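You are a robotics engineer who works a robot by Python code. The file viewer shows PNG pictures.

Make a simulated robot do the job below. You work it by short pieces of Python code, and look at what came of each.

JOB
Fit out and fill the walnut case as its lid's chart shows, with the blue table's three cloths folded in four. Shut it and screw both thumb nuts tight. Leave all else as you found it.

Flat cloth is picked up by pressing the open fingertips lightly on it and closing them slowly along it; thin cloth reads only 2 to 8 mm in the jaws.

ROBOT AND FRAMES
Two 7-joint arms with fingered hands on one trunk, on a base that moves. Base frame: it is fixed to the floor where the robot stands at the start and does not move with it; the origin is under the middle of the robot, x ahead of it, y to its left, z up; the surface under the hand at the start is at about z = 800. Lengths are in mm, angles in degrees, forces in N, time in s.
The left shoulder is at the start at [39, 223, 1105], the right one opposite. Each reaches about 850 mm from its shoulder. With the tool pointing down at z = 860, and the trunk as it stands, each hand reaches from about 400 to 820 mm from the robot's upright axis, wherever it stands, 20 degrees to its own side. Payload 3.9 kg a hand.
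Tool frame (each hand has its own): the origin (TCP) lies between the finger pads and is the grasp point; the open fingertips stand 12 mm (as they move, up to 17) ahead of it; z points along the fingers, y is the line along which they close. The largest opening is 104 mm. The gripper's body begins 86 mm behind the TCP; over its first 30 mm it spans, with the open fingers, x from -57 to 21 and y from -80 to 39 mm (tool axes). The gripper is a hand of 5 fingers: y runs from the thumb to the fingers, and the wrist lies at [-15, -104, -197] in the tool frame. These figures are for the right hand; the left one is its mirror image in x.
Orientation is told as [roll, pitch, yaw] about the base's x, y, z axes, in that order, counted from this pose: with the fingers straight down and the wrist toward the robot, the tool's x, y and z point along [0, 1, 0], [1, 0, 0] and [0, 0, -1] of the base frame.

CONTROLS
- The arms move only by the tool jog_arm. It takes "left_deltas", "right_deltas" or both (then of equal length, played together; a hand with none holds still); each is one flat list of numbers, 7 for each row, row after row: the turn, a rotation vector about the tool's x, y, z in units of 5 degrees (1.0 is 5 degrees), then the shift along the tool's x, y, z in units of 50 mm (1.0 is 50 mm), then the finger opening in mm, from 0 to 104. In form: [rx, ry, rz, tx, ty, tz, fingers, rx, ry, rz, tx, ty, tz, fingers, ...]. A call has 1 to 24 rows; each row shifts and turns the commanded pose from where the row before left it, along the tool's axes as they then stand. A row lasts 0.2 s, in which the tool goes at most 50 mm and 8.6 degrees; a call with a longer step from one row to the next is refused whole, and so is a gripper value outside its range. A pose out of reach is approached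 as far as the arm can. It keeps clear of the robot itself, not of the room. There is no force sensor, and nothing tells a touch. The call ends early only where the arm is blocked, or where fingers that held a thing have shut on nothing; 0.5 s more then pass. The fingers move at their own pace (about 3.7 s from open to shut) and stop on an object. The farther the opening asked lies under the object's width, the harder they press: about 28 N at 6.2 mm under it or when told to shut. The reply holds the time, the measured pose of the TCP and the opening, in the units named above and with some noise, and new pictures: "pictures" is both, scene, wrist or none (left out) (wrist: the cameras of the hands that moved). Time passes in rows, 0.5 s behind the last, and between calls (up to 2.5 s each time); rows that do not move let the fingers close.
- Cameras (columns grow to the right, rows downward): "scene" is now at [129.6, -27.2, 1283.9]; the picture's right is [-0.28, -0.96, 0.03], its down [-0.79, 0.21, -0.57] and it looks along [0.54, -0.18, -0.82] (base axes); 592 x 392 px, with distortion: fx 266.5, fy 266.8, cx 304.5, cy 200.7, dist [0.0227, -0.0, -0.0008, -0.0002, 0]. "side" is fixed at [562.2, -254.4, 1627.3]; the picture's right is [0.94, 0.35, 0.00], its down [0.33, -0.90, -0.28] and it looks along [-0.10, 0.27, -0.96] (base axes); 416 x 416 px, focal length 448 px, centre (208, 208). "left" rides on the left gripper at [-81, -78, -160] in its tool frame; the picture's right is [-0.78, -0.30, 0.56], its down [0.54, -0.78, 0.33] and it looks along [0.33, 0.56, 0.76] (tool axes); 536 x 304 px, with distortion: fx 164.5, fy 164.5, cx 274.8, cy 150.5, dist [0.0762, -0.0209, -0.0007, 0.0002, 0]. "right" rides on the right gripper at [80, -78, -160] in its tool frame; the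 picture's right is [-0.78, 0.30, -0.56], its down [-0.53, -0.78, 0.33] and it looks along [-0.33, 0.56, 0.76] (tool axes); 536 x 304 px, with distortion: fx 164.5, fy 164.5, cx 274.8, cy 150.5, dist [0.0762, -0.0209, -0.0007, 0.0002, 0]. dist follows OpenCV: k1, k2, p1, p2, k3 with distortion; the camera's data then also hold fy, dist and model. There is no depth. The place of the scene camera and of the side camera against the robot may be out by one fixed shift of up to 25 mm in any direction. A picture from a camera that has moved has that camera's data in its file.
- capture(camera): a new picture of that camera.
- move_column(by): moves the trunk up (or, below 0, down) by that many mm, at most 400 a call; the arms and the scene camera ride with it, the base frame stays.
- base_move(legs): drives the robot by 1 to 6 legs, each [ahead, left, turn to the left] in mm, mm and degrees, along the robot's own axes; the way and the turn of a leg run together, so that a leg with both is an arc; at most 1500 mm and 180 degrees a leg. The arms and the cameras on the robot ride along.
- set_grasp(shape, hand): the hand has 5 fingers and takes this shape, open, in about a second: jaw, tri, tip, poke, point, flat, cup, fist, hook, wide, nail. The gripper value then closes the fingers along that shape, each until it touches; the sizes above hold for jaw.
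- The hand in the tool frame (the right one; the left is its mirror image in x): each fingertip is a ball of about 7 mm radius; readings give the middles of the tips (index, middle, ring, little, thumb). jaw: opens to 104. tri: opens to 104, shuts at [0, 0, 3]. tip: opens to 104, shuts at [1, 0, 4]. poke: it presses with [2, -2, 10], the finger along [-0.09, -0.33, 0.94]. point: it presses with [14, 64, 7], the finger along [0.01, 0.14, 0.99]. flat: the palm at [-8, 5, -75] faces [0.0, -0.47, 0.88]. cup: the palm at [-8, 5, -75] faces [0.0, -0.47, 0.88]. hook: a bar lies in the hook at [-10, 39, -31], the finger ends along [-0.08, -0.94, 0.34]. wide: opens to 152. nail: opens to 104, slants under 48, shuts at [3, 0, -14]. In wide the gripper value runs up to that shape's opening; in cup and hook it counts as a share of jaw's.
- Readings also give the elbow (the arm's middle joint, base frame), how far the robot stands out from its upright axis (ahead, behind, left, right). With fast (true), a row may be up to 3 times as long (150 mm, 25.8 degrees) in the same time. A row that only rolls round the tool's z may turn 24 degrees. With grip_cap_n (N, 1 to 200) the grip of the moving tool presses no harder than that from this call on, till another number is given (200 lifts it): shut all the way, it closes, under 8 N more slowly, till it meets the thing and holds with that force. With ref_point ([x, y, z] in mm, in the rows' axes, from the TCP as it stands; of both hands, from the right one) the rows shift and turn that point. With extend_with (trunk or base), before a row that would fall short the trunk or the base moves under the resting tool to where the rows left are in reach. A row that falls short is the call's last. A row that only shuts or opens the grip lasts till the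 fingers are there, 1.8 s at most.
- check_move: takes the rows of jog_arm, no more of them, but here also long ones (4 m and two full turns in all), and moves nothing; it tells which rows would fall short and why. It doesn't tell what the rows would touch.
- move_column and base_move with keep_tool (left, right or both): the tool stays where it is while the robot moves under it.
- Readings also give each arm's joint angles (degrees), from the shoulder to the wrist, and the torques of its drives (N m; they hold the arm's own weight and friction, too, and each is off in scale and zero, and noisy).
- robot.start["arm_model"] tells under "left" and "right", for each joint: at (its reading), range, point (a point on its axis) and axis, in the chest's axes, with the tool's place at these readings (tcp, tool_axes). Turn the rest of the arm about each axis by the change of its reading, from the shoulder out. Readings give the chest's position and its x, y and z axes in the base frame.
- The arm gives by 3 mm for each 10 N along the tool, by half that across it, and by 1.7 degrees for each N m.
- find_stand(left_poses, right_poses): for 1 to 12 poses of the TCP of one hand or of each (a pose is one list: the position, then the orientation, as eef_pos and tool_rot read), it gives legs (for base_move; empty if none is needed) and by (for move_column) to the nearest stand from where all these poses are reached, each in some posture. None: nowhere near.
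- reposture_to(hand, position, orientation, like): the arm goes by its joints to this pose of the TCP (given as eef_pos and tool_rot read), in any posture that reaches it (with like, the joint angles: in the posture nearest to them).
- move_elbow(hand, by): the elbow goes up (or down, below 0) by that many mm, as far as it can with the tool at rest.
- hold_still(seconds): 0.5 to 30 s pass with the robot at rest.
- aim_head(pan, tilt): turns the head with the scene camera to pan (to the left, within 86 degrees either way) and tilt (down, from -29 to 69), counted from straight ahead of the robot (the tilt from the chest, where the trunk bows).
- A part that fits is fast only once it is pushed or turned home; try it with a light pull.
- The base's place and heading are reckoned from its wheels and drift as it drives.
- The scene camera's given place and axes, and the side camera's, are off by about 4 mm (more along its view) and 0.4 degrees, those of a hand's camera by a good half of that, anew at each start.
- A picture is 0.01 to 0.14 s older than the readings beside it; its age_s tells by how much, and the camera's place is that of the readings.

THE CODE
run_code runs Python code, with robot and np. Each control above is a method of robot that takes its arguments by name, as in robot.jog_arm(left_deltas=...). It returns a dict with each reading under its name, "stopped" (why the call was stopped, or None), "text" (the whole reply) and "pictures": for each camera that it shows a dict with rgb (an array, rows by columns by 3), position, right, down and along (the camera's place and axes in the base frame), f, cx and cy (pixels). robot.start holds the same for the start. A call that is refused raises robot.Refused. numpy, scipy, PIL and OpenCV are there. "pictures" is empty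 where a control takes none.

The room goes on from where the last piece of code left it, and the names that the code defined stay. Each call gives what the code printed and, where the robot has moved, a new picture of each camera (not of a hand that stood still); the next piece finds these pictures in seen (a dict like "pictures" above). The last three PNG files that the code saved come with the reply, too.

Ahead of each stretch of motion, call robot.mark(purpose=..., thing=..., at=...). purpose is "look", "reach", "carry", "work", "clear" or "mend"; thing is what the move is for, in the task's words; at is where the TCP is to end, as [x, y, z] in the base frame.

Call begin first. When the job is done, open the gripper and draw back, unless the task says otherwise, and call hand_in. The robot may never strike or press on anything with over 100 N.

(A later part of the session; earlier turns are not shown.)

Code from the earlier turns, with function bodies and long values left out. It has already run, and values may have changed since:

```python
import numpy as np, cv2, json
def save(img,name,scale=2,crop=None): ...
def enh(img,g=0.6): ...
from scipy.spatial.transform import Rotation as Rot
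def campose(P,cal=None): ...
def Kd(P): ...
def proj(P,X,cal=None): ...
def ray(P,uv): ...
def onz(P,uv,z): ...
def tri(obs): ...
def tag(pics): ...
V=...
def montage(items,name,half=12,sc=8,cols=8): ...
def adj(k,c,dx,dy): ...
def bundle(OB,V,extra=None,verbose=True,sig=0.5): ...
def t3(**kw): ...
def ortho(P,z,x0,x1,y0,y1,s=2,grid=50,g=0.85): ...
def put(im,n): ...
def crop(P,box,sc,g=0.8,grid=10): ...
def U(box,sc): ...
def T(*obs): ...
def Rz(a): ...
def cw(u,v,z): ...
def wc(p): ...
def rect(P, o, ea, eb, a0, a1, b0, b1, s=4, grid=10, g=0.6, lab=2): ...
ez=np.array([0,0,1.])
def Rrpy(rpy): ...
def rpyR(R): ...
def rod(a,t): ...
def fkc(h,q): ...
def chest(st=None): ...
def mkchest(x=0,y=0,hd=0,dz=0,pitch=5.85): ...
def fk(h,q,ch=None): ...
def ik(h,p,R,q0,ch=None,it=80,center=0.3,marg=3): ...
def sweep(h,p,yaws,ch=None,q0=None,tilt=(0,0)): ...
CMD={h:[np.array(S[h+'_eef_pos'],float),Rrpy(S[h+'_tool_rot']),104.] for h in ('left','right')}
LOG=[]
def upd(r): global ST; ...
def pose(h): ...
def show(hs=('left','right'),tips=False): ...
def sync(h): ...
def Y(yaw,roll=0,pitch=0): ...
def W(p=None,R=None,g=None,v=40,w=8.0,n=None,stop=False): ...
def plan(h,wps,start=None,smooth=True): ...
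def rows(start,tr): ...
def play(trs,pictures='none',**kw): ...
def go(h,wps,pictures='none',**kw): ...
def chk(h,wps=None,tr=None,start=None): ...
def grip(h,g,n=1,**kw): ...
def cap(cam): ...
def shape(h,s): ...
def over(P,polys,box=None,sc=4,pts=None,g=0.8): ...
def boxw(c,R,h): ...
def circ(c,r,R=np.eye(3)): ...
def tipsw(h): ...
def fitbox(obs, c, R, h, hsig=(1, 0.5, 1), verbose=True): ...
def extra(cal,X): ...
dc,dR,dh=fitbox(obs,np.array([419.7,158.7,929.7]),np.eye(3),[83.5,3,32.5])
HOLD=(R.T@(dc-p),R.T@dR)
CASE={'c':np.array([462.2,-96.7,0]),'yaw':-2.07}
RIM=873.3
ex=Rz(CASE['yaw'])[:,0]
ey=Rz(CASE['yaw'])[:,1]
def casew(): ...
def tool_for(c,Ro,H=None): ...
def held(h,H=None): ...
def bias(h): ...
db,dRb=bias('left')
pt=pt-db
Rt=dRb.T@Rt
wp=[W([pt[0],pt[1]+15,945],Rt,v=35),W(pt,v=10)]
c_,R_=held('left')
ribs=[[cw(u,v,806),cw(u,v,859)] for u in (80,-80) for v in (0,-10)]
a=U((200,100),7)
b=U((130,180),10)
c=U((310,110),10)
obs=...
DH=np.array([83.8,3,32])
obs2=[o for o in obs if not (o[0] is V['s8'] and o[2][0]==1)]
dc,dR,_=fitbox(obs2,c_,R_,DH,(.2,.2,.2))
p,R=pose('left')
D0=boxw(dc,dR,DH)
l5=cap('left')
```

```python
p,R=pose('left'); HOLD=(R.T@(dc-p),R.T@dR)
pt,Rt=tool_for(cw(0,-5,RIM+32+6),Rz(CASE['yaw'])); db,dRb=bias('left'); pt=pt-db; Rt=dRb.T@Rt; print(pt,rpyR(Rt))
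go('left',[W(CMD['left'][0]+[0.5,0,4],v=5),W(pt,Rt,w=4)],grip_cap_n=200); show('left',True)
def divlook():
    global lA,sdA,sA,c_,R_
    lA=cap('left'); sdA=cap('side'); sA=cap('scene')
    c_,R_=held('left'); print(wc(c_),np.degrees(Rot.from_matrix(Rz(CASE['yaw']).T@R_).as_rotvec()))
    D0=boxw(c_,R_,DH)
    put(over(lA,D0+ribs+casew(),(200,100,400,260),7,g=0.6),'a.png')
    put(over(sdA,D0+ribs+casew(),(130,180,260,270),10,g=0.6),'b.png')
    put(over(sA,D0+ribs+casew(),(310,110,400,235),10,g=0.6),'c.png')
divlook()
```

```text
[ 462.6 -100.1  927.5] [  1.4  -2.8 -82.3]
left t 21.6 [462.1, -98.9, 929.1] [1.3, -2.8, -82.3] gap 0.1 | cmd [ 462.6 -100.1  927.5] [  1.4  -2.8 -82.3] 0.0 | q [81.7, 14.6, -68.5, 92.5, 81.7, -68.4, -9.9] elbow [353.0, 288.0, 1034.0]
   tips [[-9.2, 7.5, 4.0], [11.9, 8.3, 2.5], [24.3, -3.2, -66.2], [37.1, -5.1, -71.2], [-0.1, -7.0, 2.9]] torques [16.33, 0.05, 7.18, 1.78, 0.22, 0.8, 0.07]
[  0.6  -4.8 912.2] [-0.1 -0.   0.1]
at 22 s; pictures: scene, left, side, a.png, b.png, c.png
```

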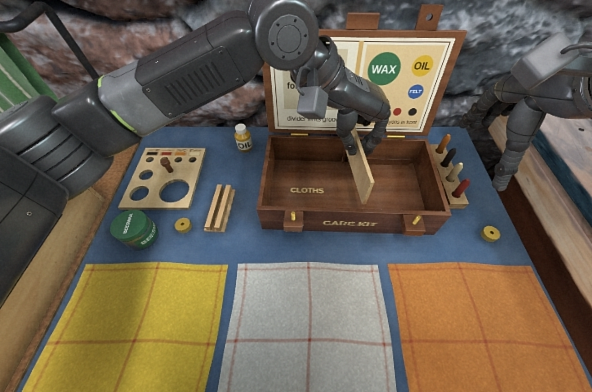

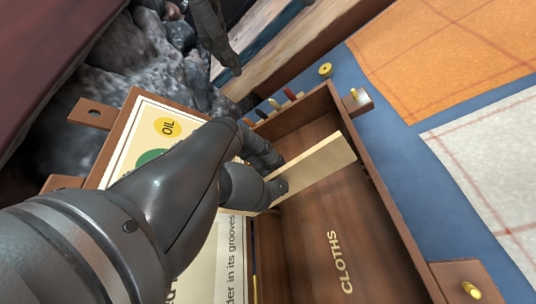

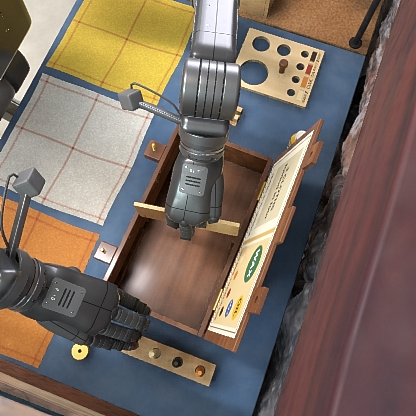

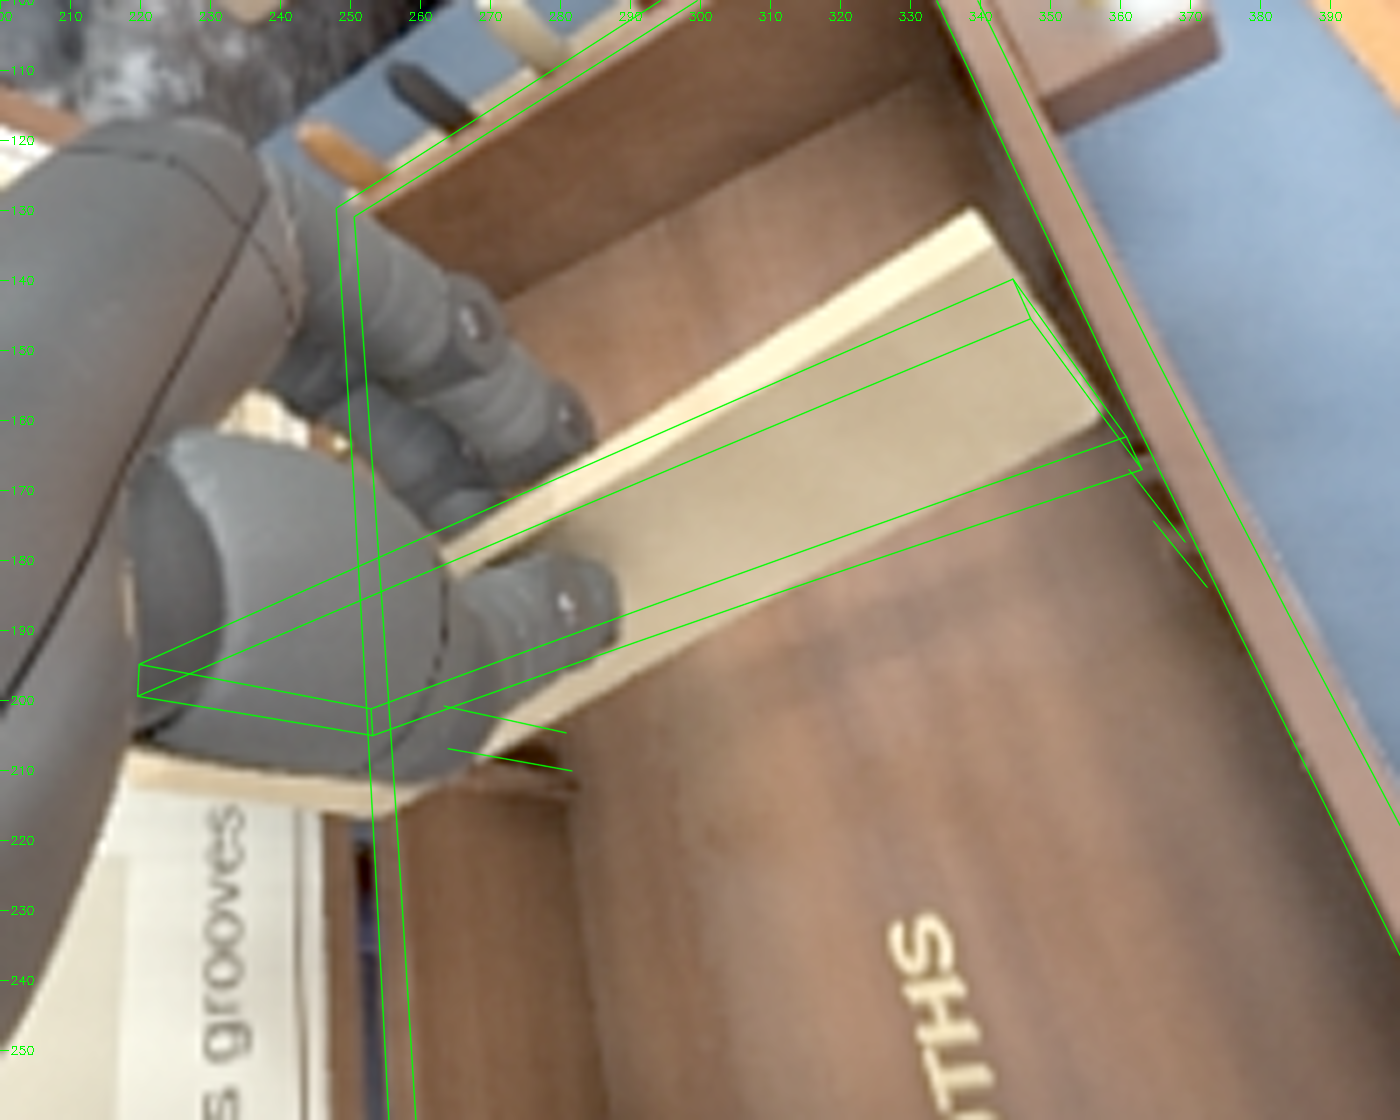

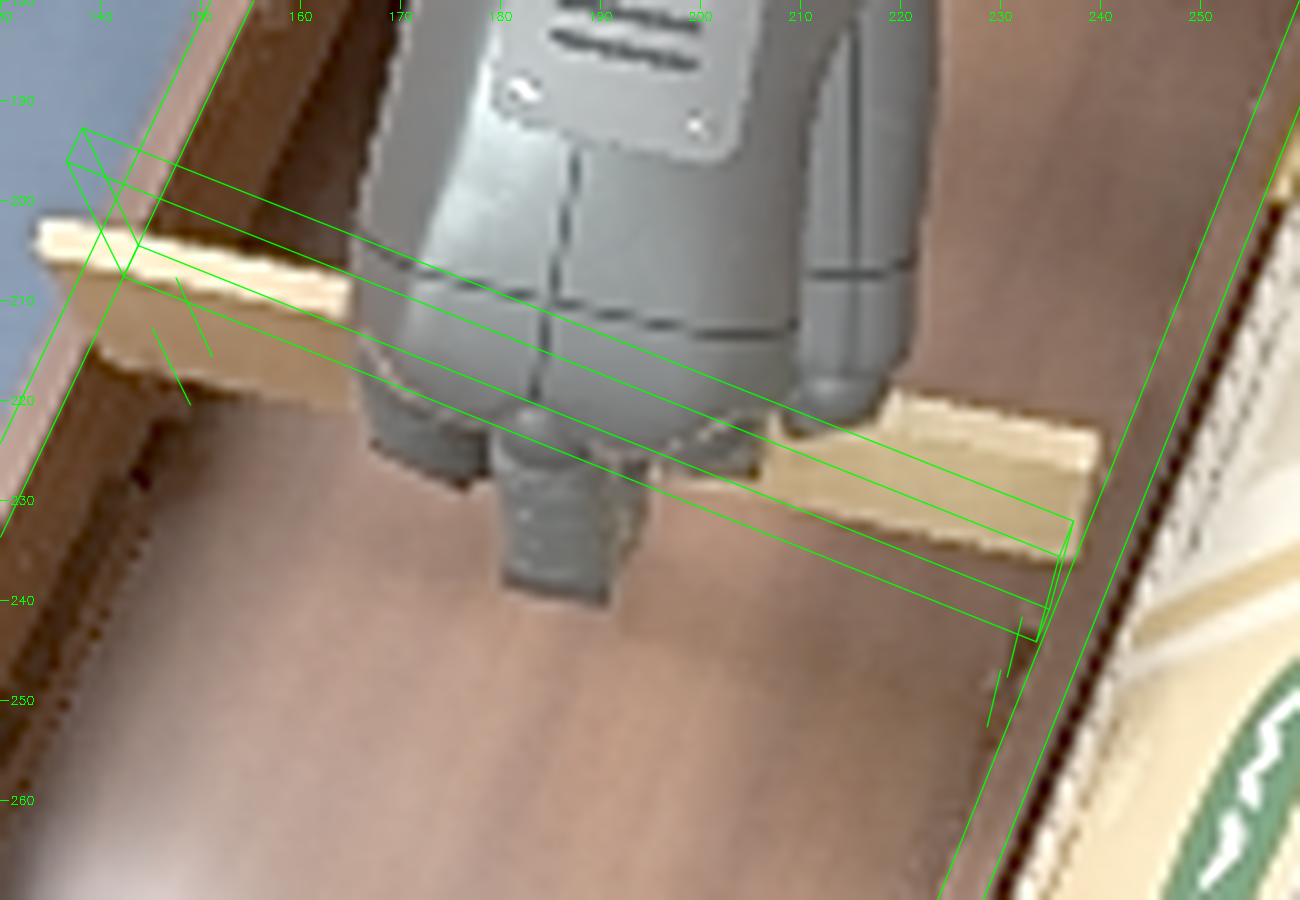

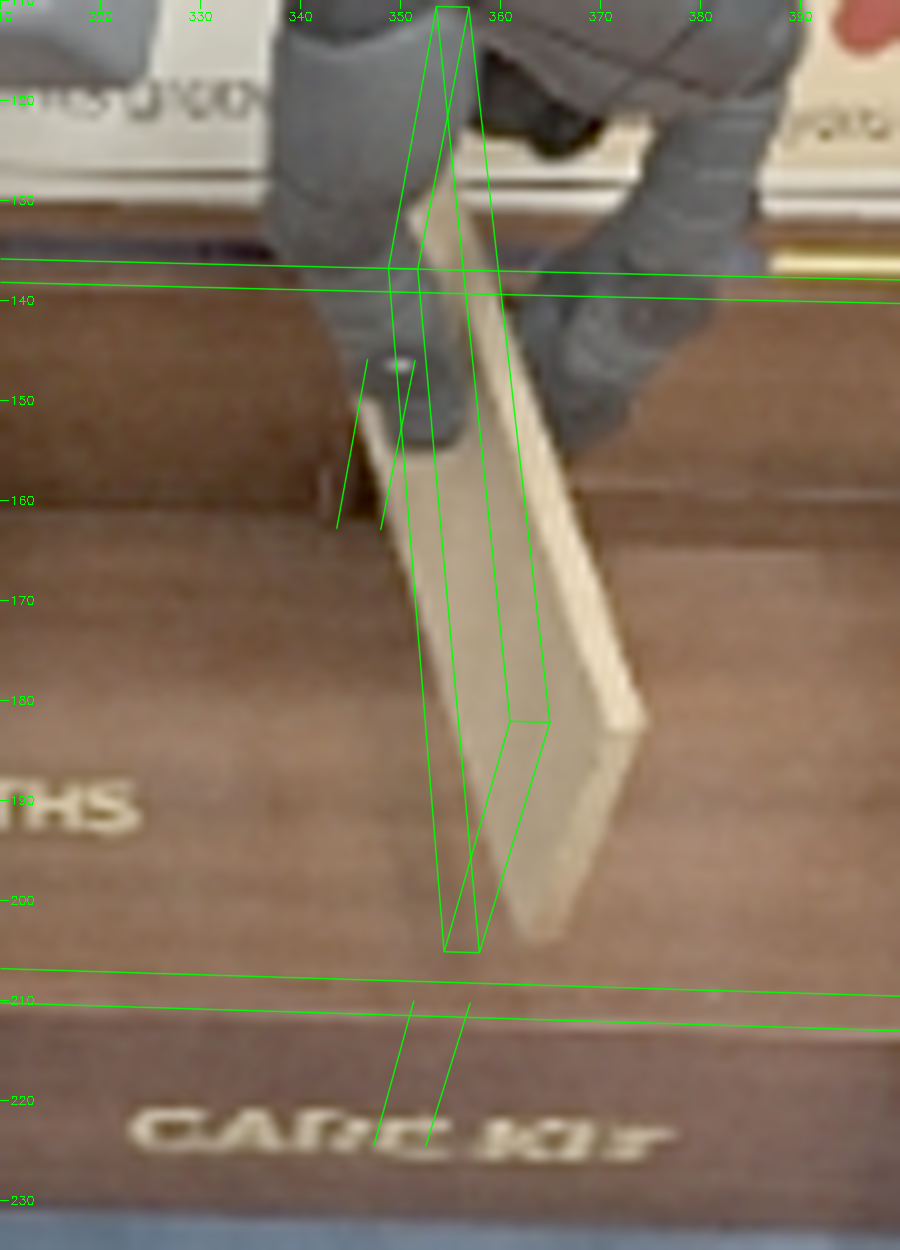

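```python
vs=[V['l0'],V['r0'],V['s0'],V['s4'],V['l3'],V['l4'],lA,sA]
put(np.hstack([rect(P,cw(80,0,0),ey,ez,-25,20,795,880,s=5,grid=5,g=0.5) for P in vs]),'a.png')
vs=[V['sd'],V['sd3'],V['sd4'],V['l3'],V['l4'],lA]
put(np.hstack([rect(P,cw(-80,0,0),ey,ez,-25,20,795,880,s=5,grid=5,g=0.45) for P in vs]),'b.png')
put(np.hstack([rect(P,cw(0,0,858),ey,ex,-25,20,-95,95,s=5,grid=5,g=0.5) for P in (V['sd'],V['r0'],V['l0'],V['s4'],V['l4'],lA)]),'c.png')
```

```text
at 22 s; pictures: a.png, b.png, c.png
```

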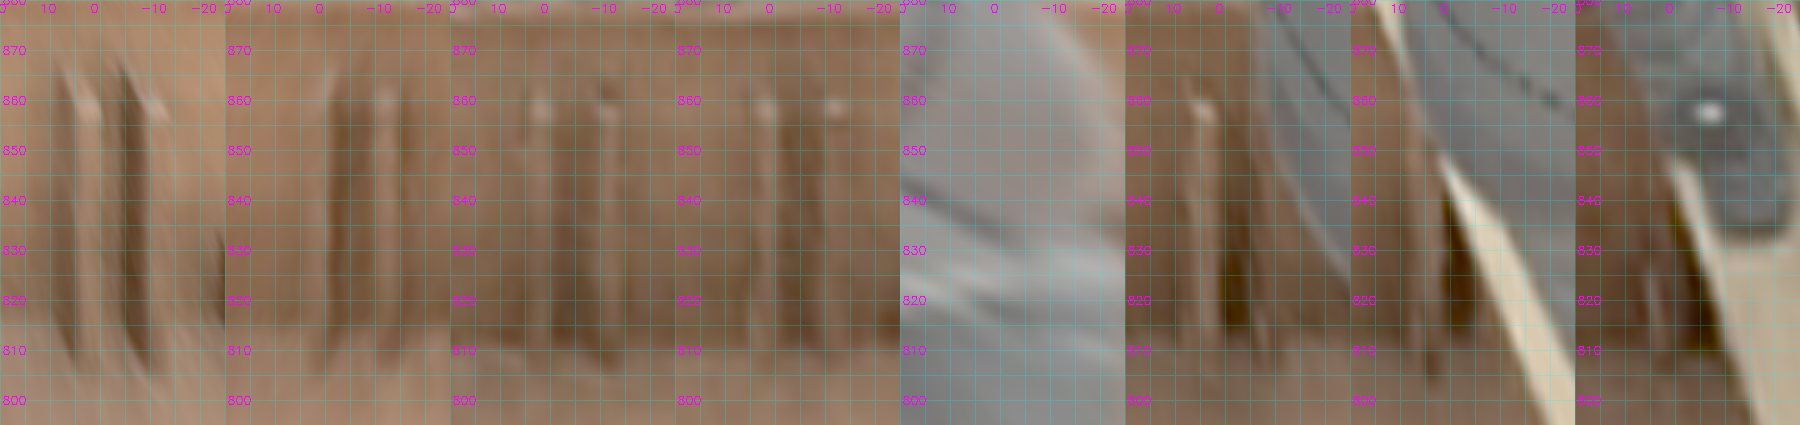

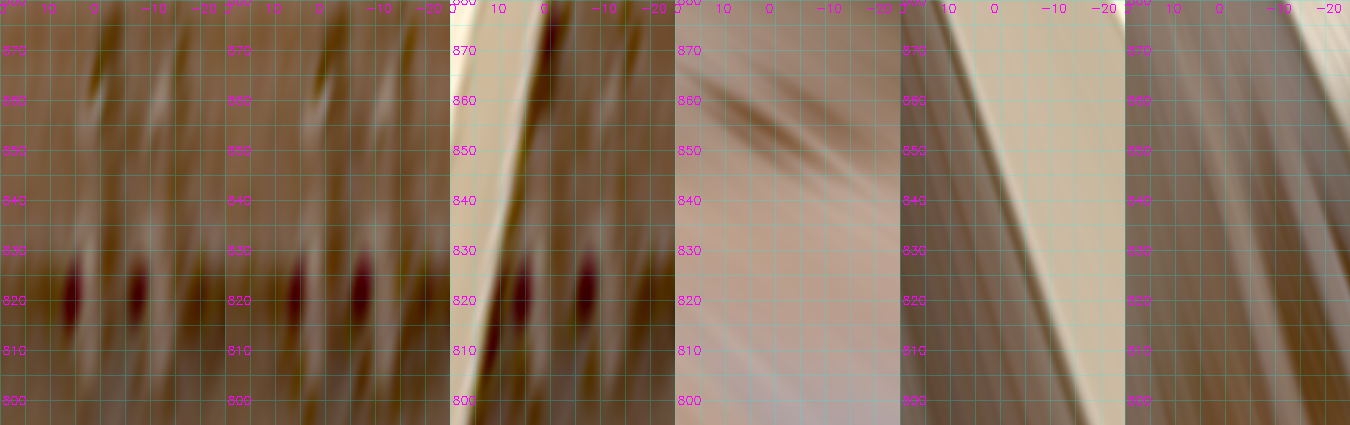

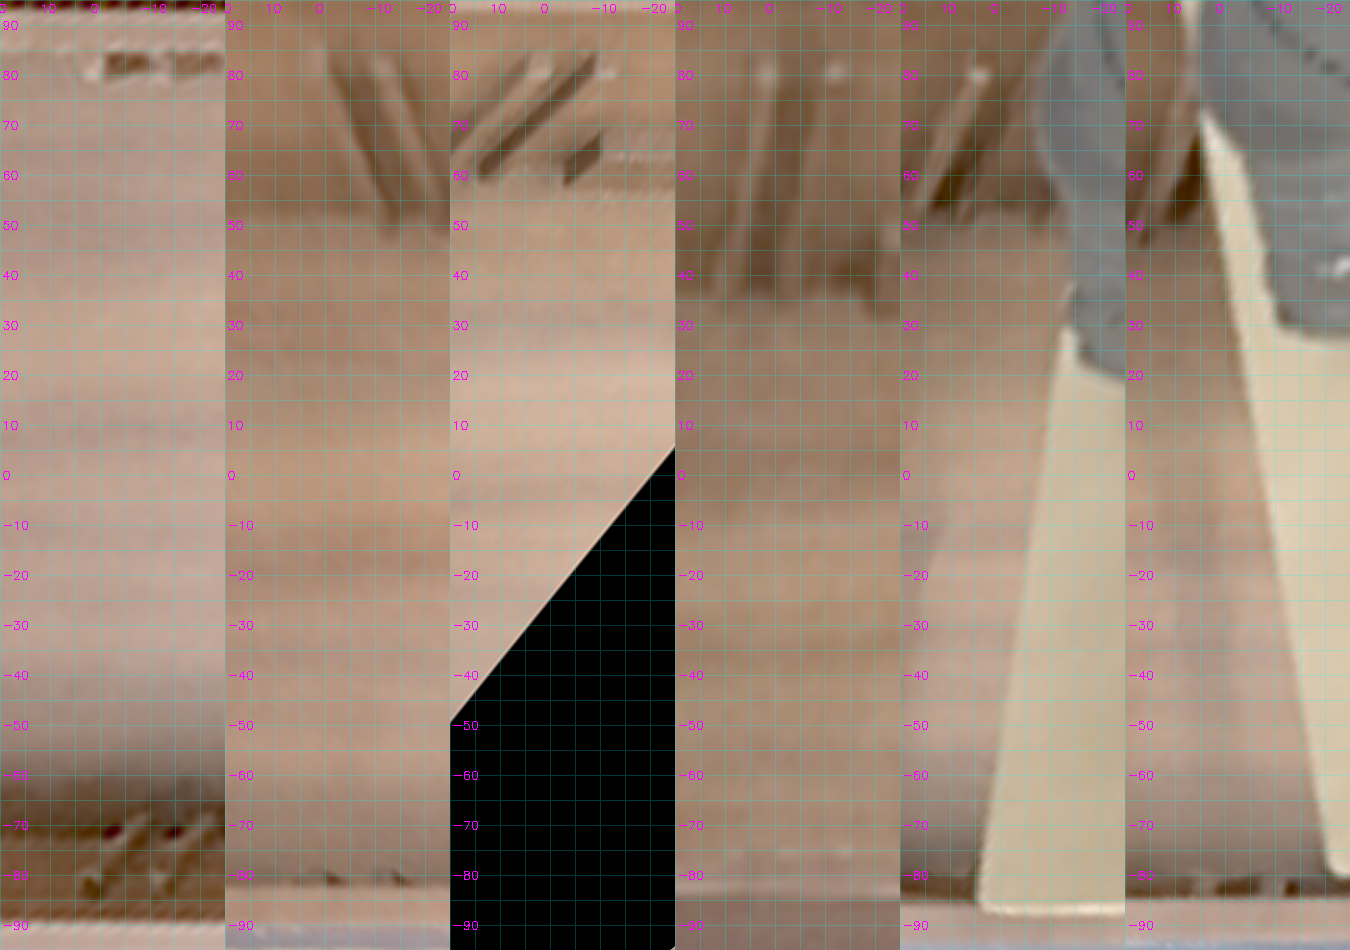

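```python
def shifted(P,d):
    Q=dict(P); Q['position']=P['position']+np.array(d,float); return Q
sdS=shifted(sdA,[0,2,0])
obs=[(lA,a(972,205),(-1,-1,1)),(lA,a(995,241),(-1,1,1)),(lA,a(1104,418),(-1,1,-1)),(lA,a(127,783),(1,1,1)),(lA,a(382,820),(1,1,-1)),
(sdS,b(40,218),(-1,1,1)),(sdS,b(33,254),(-1,-1,1)),(sdS,b(98,358),(-1,-1,-1)),(sdS,b(1101,432),(1,1,1)),(sdS,b(1096,470),(1,-1,1)),(sdS,b(1078,563),(1,-1,-1)),
(sA,c(608,730),(-1,1,1)),(sA,c(648,727),(-1,-1,1)),(sA,c(524,946),(-1,1,-1)),(sA,c(560,942),(-1,-1,-1))]
dc,dR,_=fitbox(obs,c_,R_,DH,(.2,.2,.2))
print(wc(dc),np.degrees(Rot.from_matrix(Rz(CASE['yaw']).T@dR).as_rotvec()))
p,R=pose('left'); HOLD=(R.T@(dc-p),R.T@dR); print(HOLD[0],np.degrees(Rot.from_matrix(HOLD[1]@(Y(-90).T).T).as_rotvec()))
```

```text
centre [463.2 -99.7 912.2] rot [0.92, -1.19, 10.22] half [84.3  3.2 32. ] res px [-0.4 -0.  -0.2 -0.5 -0.1 -1.3  0.3  0.2 -1.4 -0.5  0.3  0.1  0.   0.3  0.5  0.3 -0.2 -0.1 -0.5  0.  -0.3 -0.4 -1.  -0.  -1.  -0.2 -1.   0.6 -1.   0.6]
[  1.1  -3.  912.2] [ 0.9 -1.2 10.3]
[ 0.6  0.1 16.9] [ 3.6 -0.  -0.4]
at 22 s; pictures: none, as the robot has not moved
```

```python
db,dRb=bias('left')
def tgt(c,Ro):
    pt,Rt=tool_for(c,Ro); return pt-db,dRb.T@Rt
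w1=tgt(cw(0.2,-3.2,RIM+32+3),Rz(CASE['yaw']+10)); w2=tgt(cw(0.2,-3.2,RIM+32-8),Rz(CASE['yaw']+8)); w3=tgt(cw(0.2,-3.2,RIM+32-10),Rz(CASE['yaw']))
go('left',[W(*w1,v=5),W(*w2,v=5),W(*w3,w=3)]); show('left',True)
ribs=[[cw(u,v,806),cw(u,v,858)] for u in (80,-80) for v in (1.8,-8.2)]
divlook()
```

```text
left t 23.5 [461.2, -98.9, 911.8] [-0.1, -3.4, -92.2] gap 0.1 | cmd [462.3 -99.9 910.6] [  0.1  -3.6 -92.5] 0.0 | q [79.3, 13.1, -67.2, 86.6, 88.8, -70.2, -25.0] elbow [351.0, 279.0, 1020.0]
   tips [[-6.7, 7.7, 4.0], [11.9, 8.3, 2.5], [24.3, -3.2, -66.2], [37.1, -5.1, -71.2], [1.3, -7.0, 3.6]] torques [16.16, -0.55, 6.85, 1.83, 0.19, 0.85, -0.06]
[ -0.4  -3.3 894.9] [0.2 0.1 0.3]
at 23 s; pictures: scene, left, side, a.png, b.png, c.png
```

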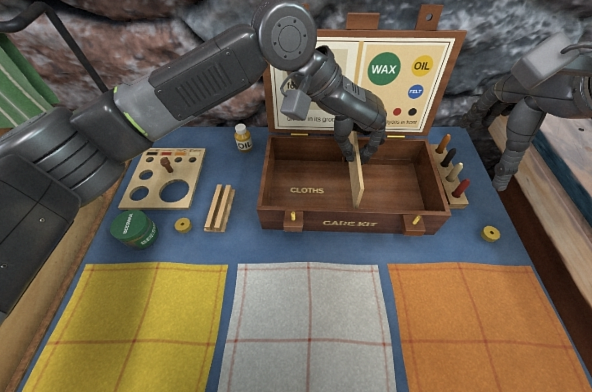

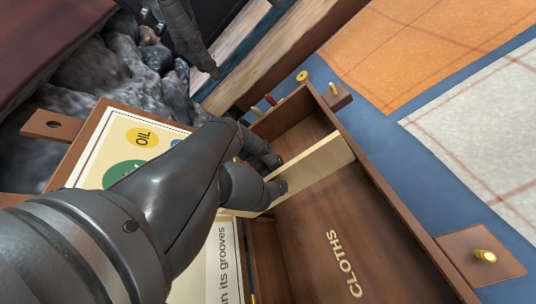

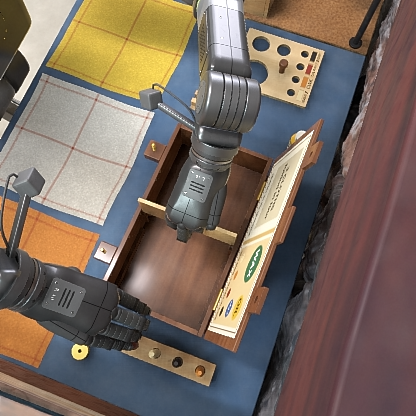

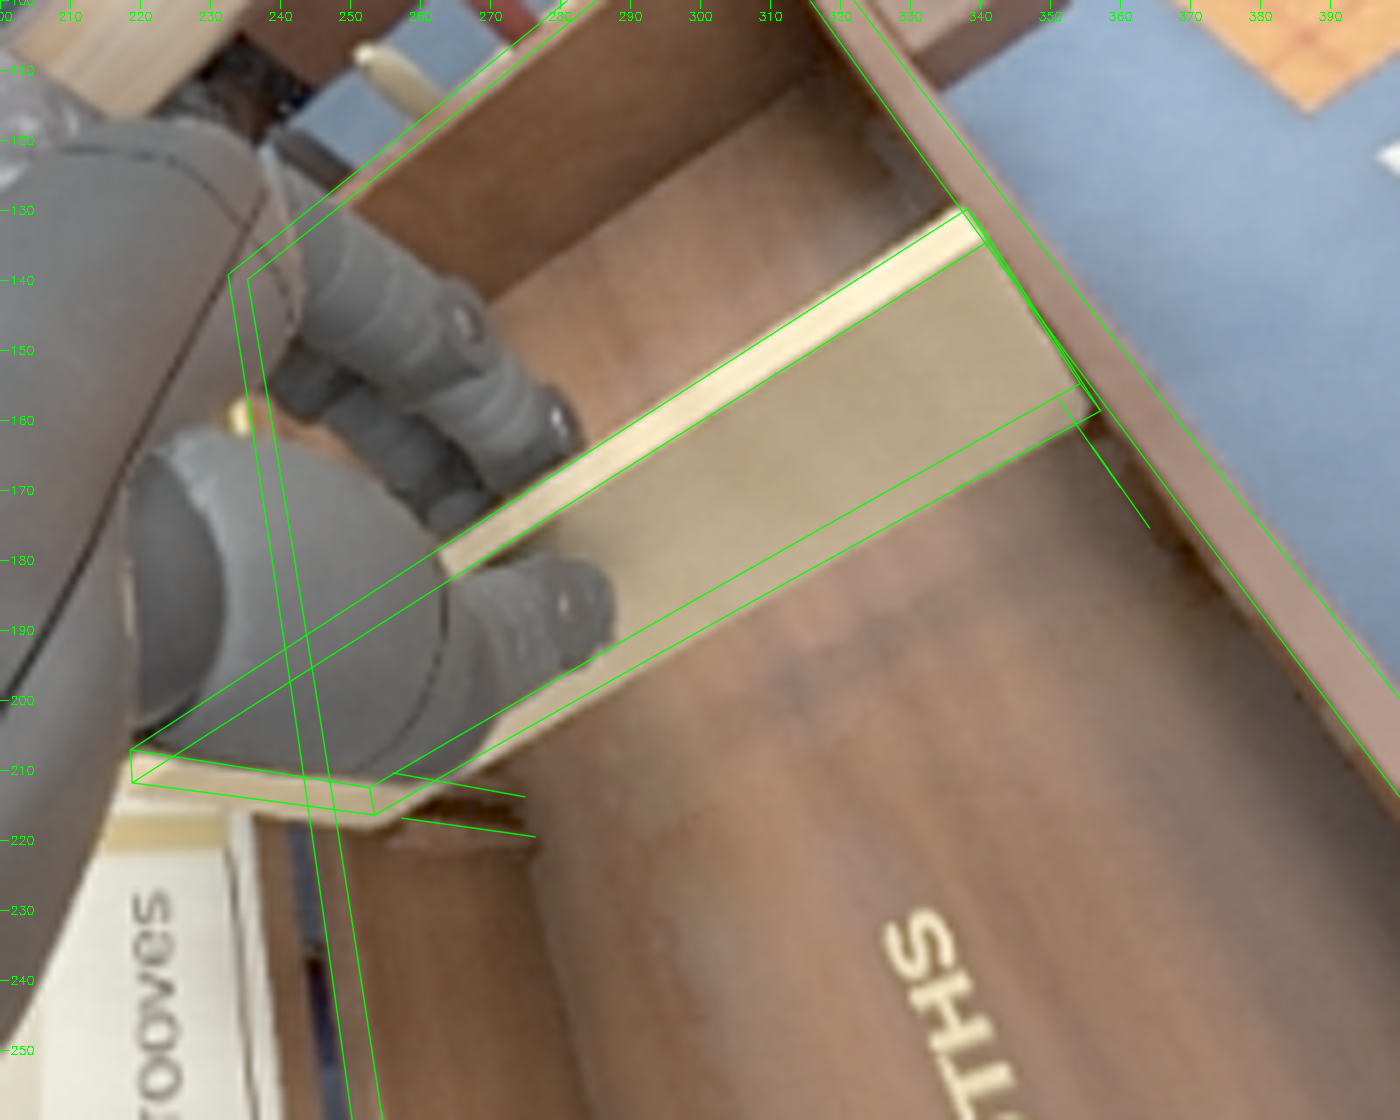

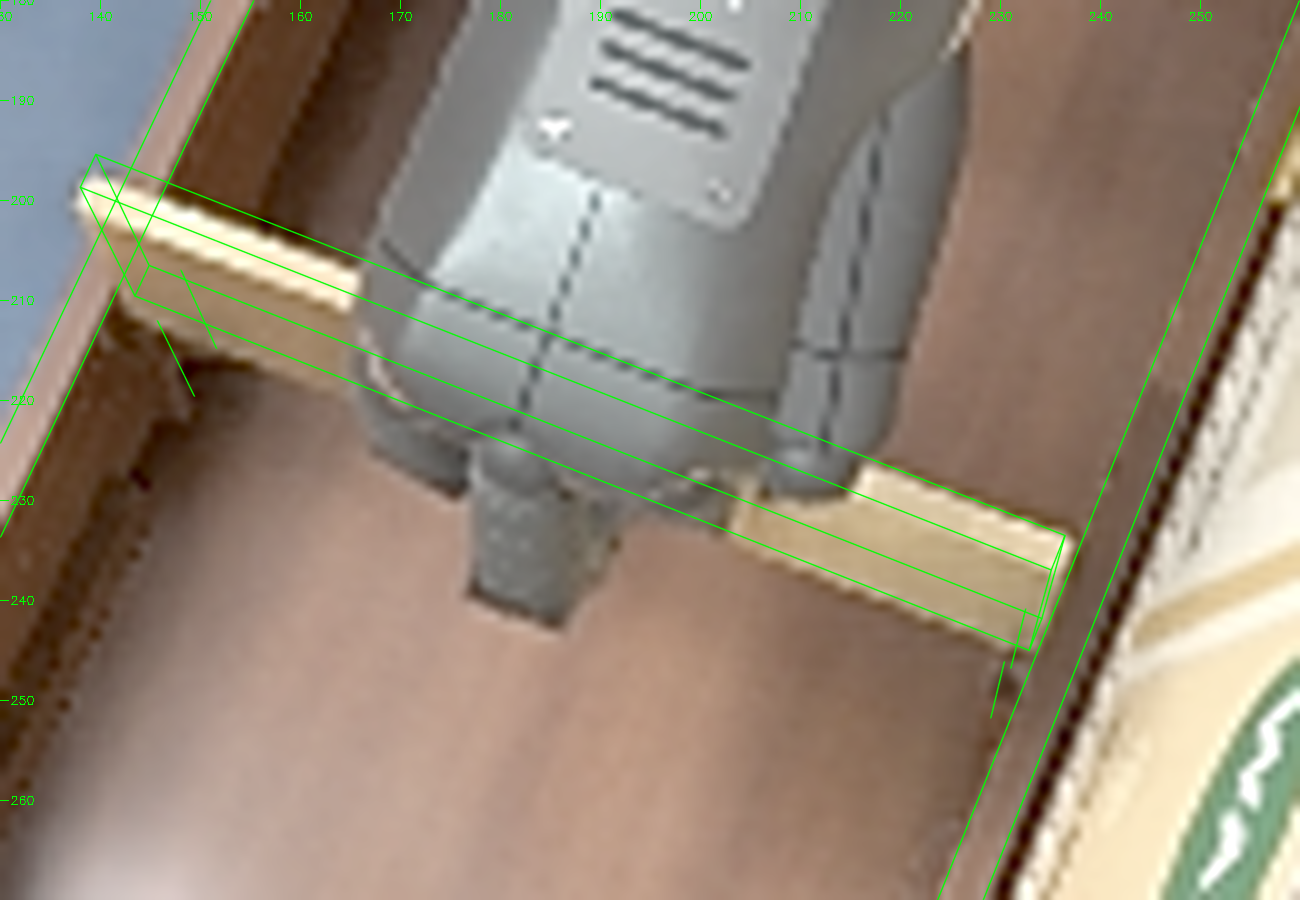

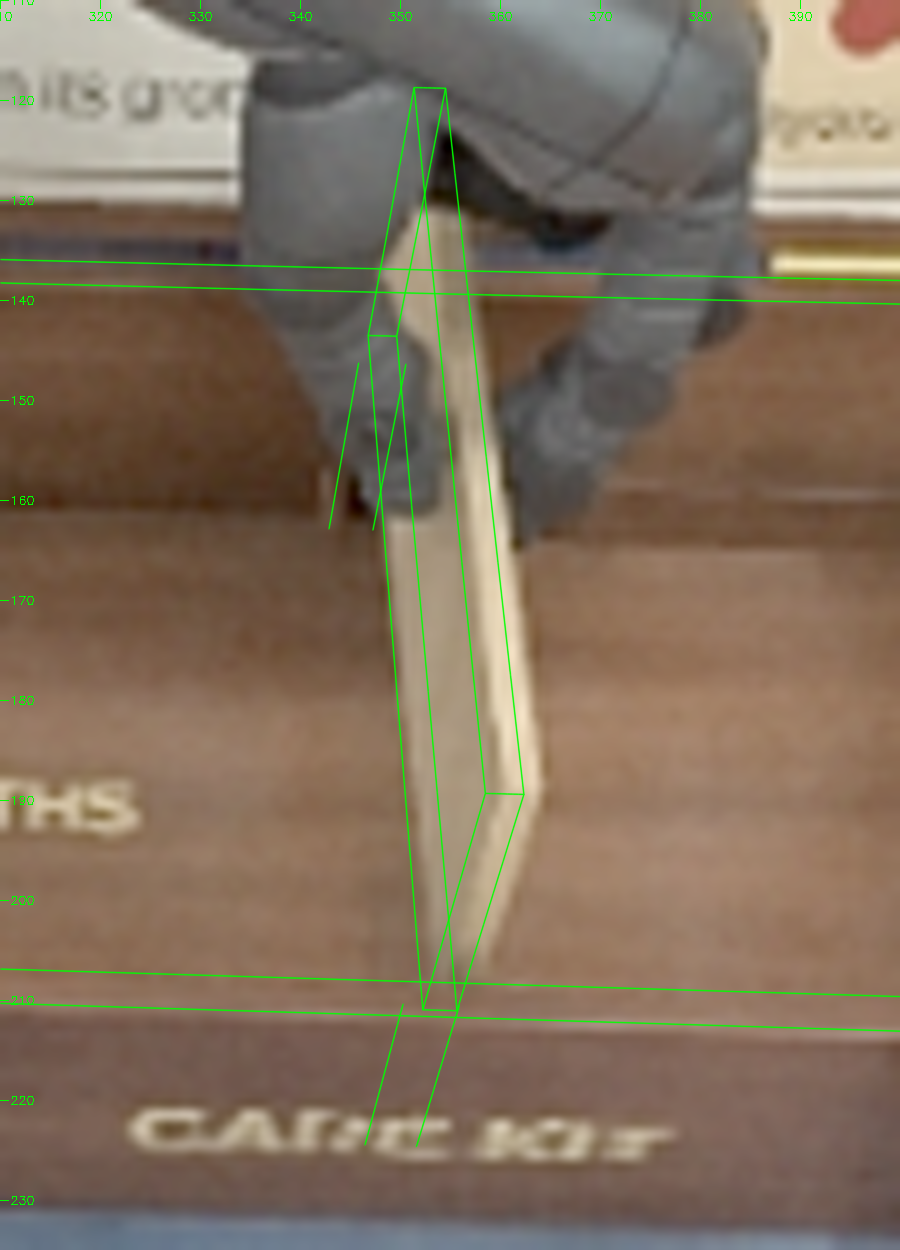

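```python
robot.mark(purpose="carry",thing="divider",at=cw(0,-3.5,855).tolist())
db,dRb=bias('left')
w1=tgt(cw(-0.4,-3.6,RIM+32-11),Rz(CASE['yaw']-0.4)); w2=tgt(cw(-0.4,-3.6,RIM+32-28),Rz(CASE['yaw']-0.4))
go('left',[W(*w1,v=3),W(*w2,v=4)]); show('left',True)
divlook()
```

```text
left t 25.0 [461.0, -99.1, 894.6] [0.1, -3.7, -93.3] gap 0.1 | cmd [ 462.2 -100.1  893. ] [  0.3  -3.8 -93.2] 0.0 | q [77.4, 13.2, -67.7, 86.2, 88.3, -69.1, -27.5] elbow [348.0, 280.0, 1010.0]
   tips [[-6.7, 7.7, 4.0], [11.9, 8.3, 2.5], [24.3, -3.2, -66.2], [37.1, -5.1, -71.2], [1.3, -7.0, 3.6]] torques [16.51, -0.28, 6.54, 1.53, -0.07, 1.03, -0.15]
[ -0.5  -3.7 877.7] [-0.1 -0.1 -0.8]
at 25 s; pictures: scene, left, side, a.png, b.png, c.png
```

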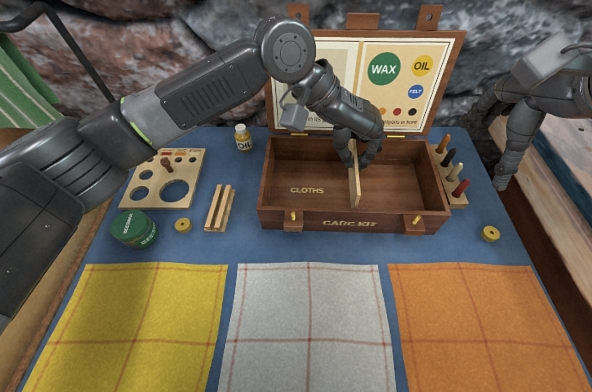

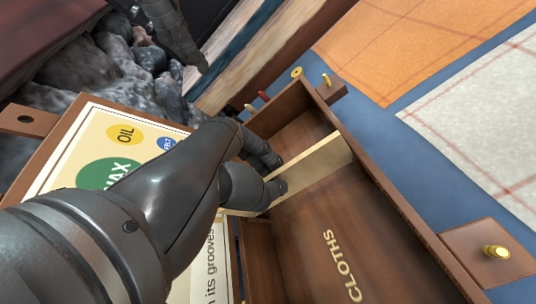

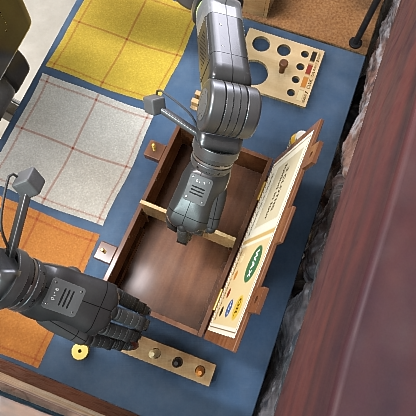

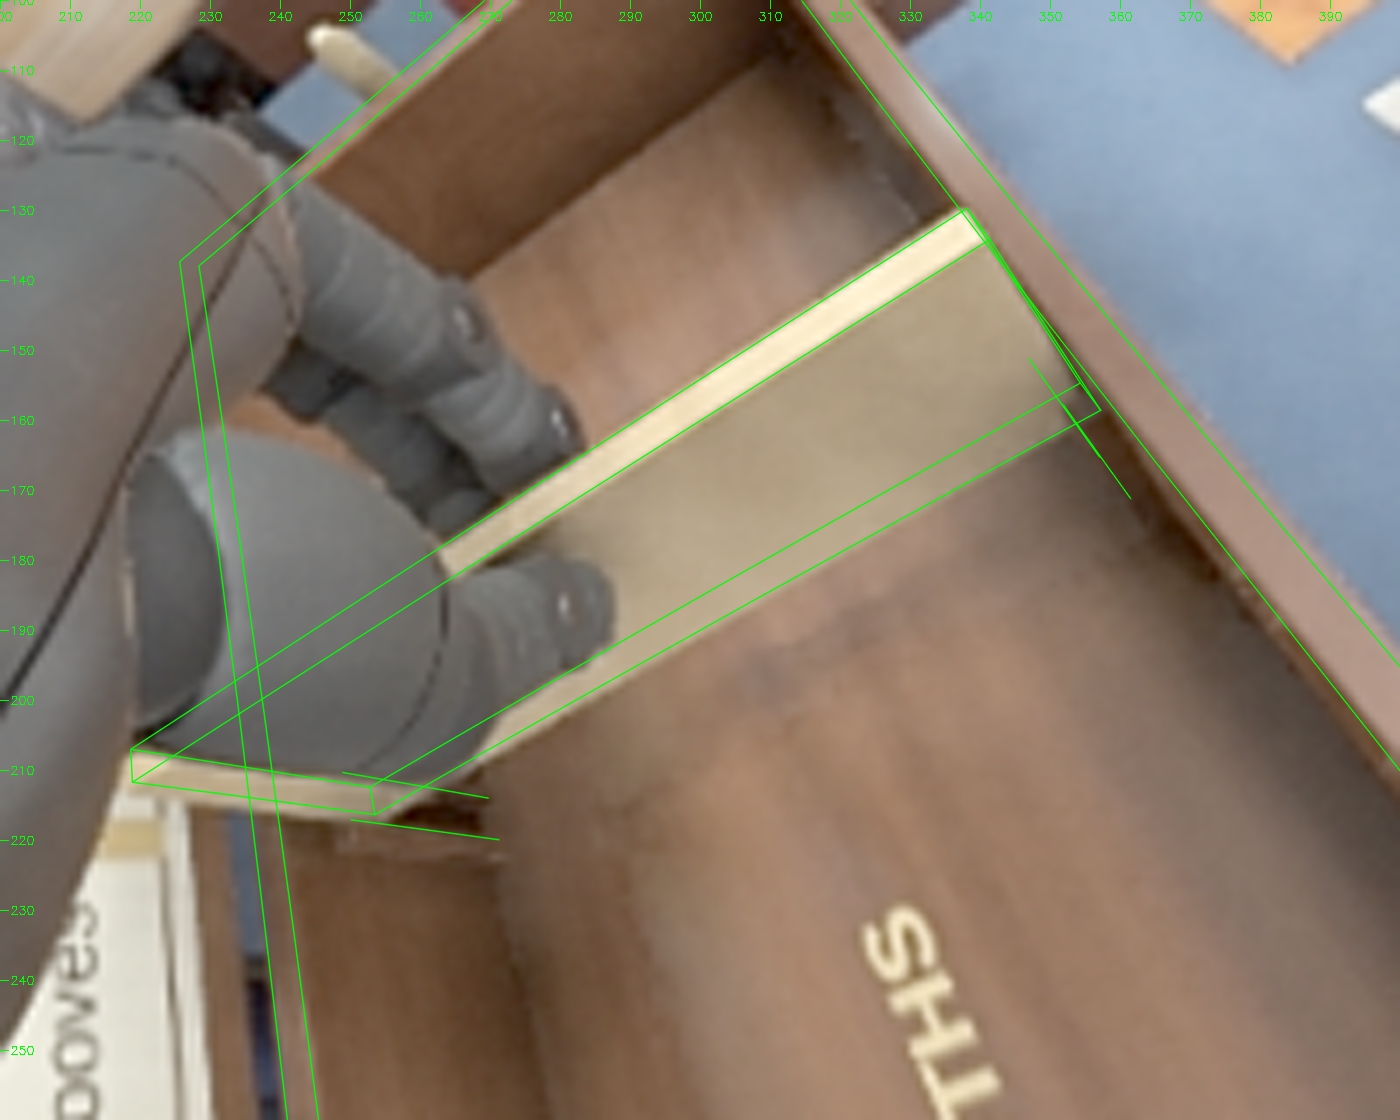

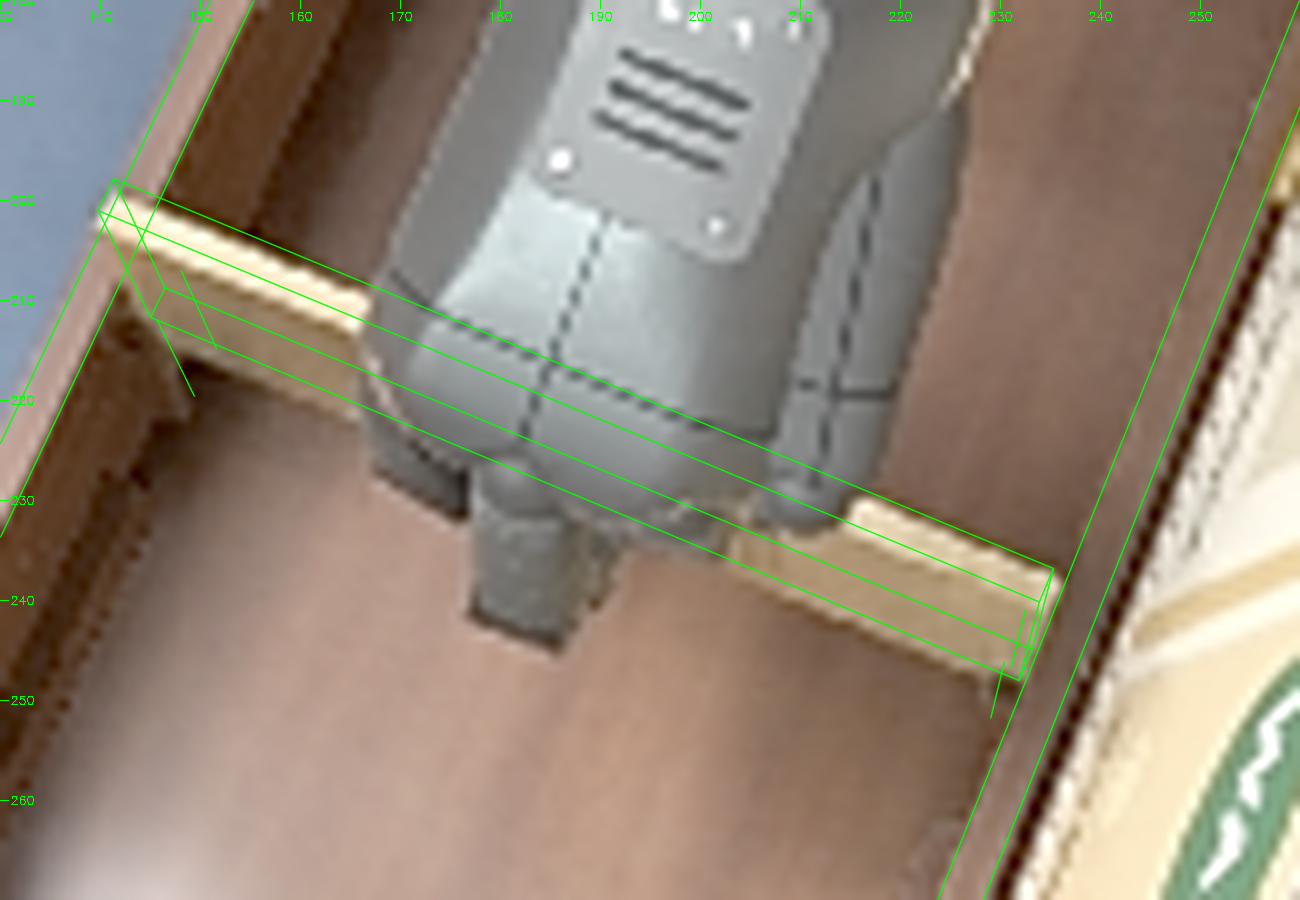

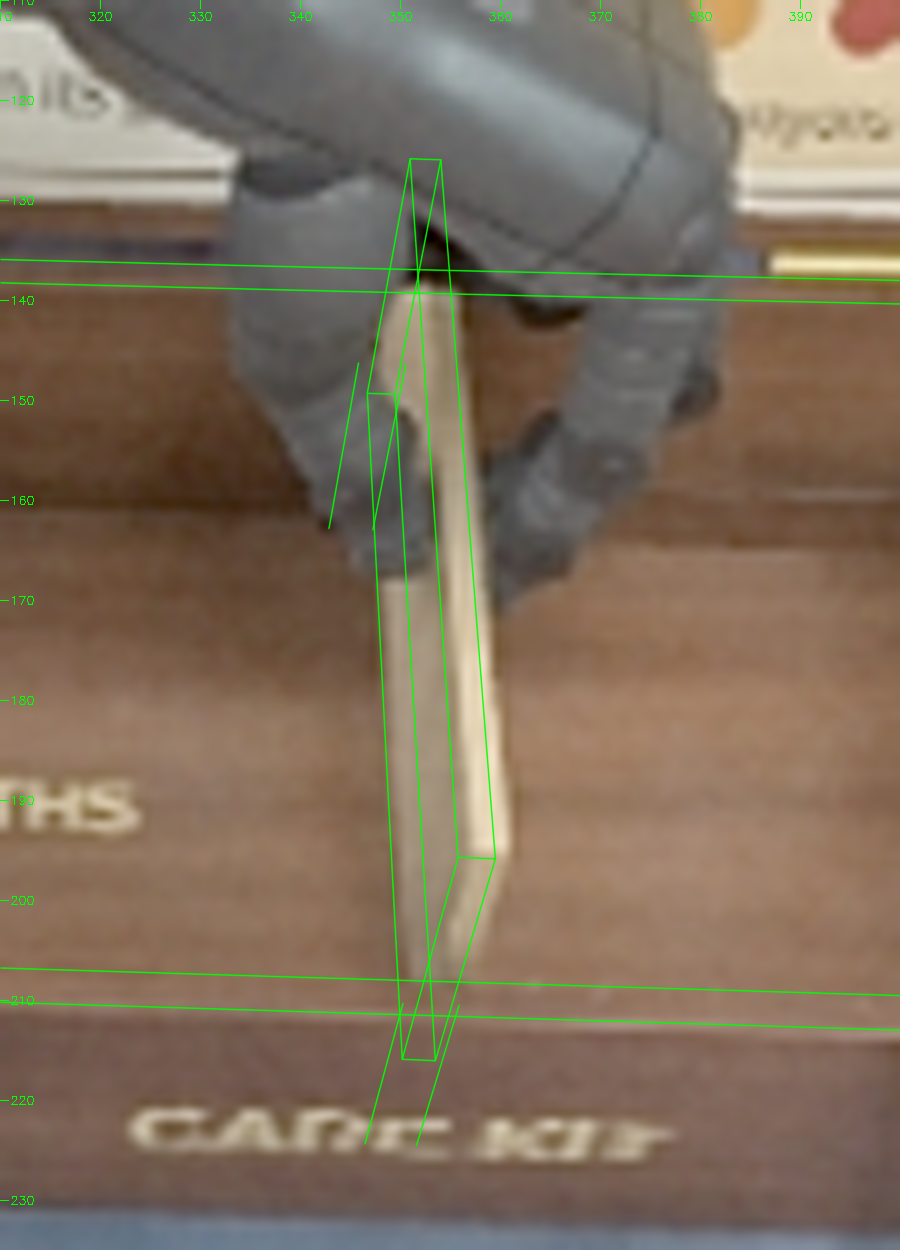

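```python
go('left',[W(CMD['left'][0]+[0.3,0,-33],v=10),W(CMD['left'][0]+[0.3,0,-41],v=4)]); show('left',True)
divlook()
```

```text
left t 26.8 [460.8, -99.1, 855.2] [0.2, -3.8, -93.2] gap 0.1 | cmd [ 462.5 -100.1  852. ] [  0.3  -3.8 -93.2] 0.0 | q [73.4, 13.4, -69.1, 85.3, 86.0, -66.2, -30.1] elbow [341.0, 281.0, 988.0]
   tips [[-6.7, 7.7, 4.0], [11.9, 8.3, 2.5], [24.3, -3.2, -66.2], [37.1, -5.1, -71.2], [1.3, -7.0, 3.6]] torques [14.56, 0.36, 5.18, 1.91, -0.41, 0.74, -0.14]
[ -0.7  -3.7 838.3] [-0.2 -0.2 -0.7]
at 27 s; pictures: scene, left, side, a.png, b.png, c.png
```

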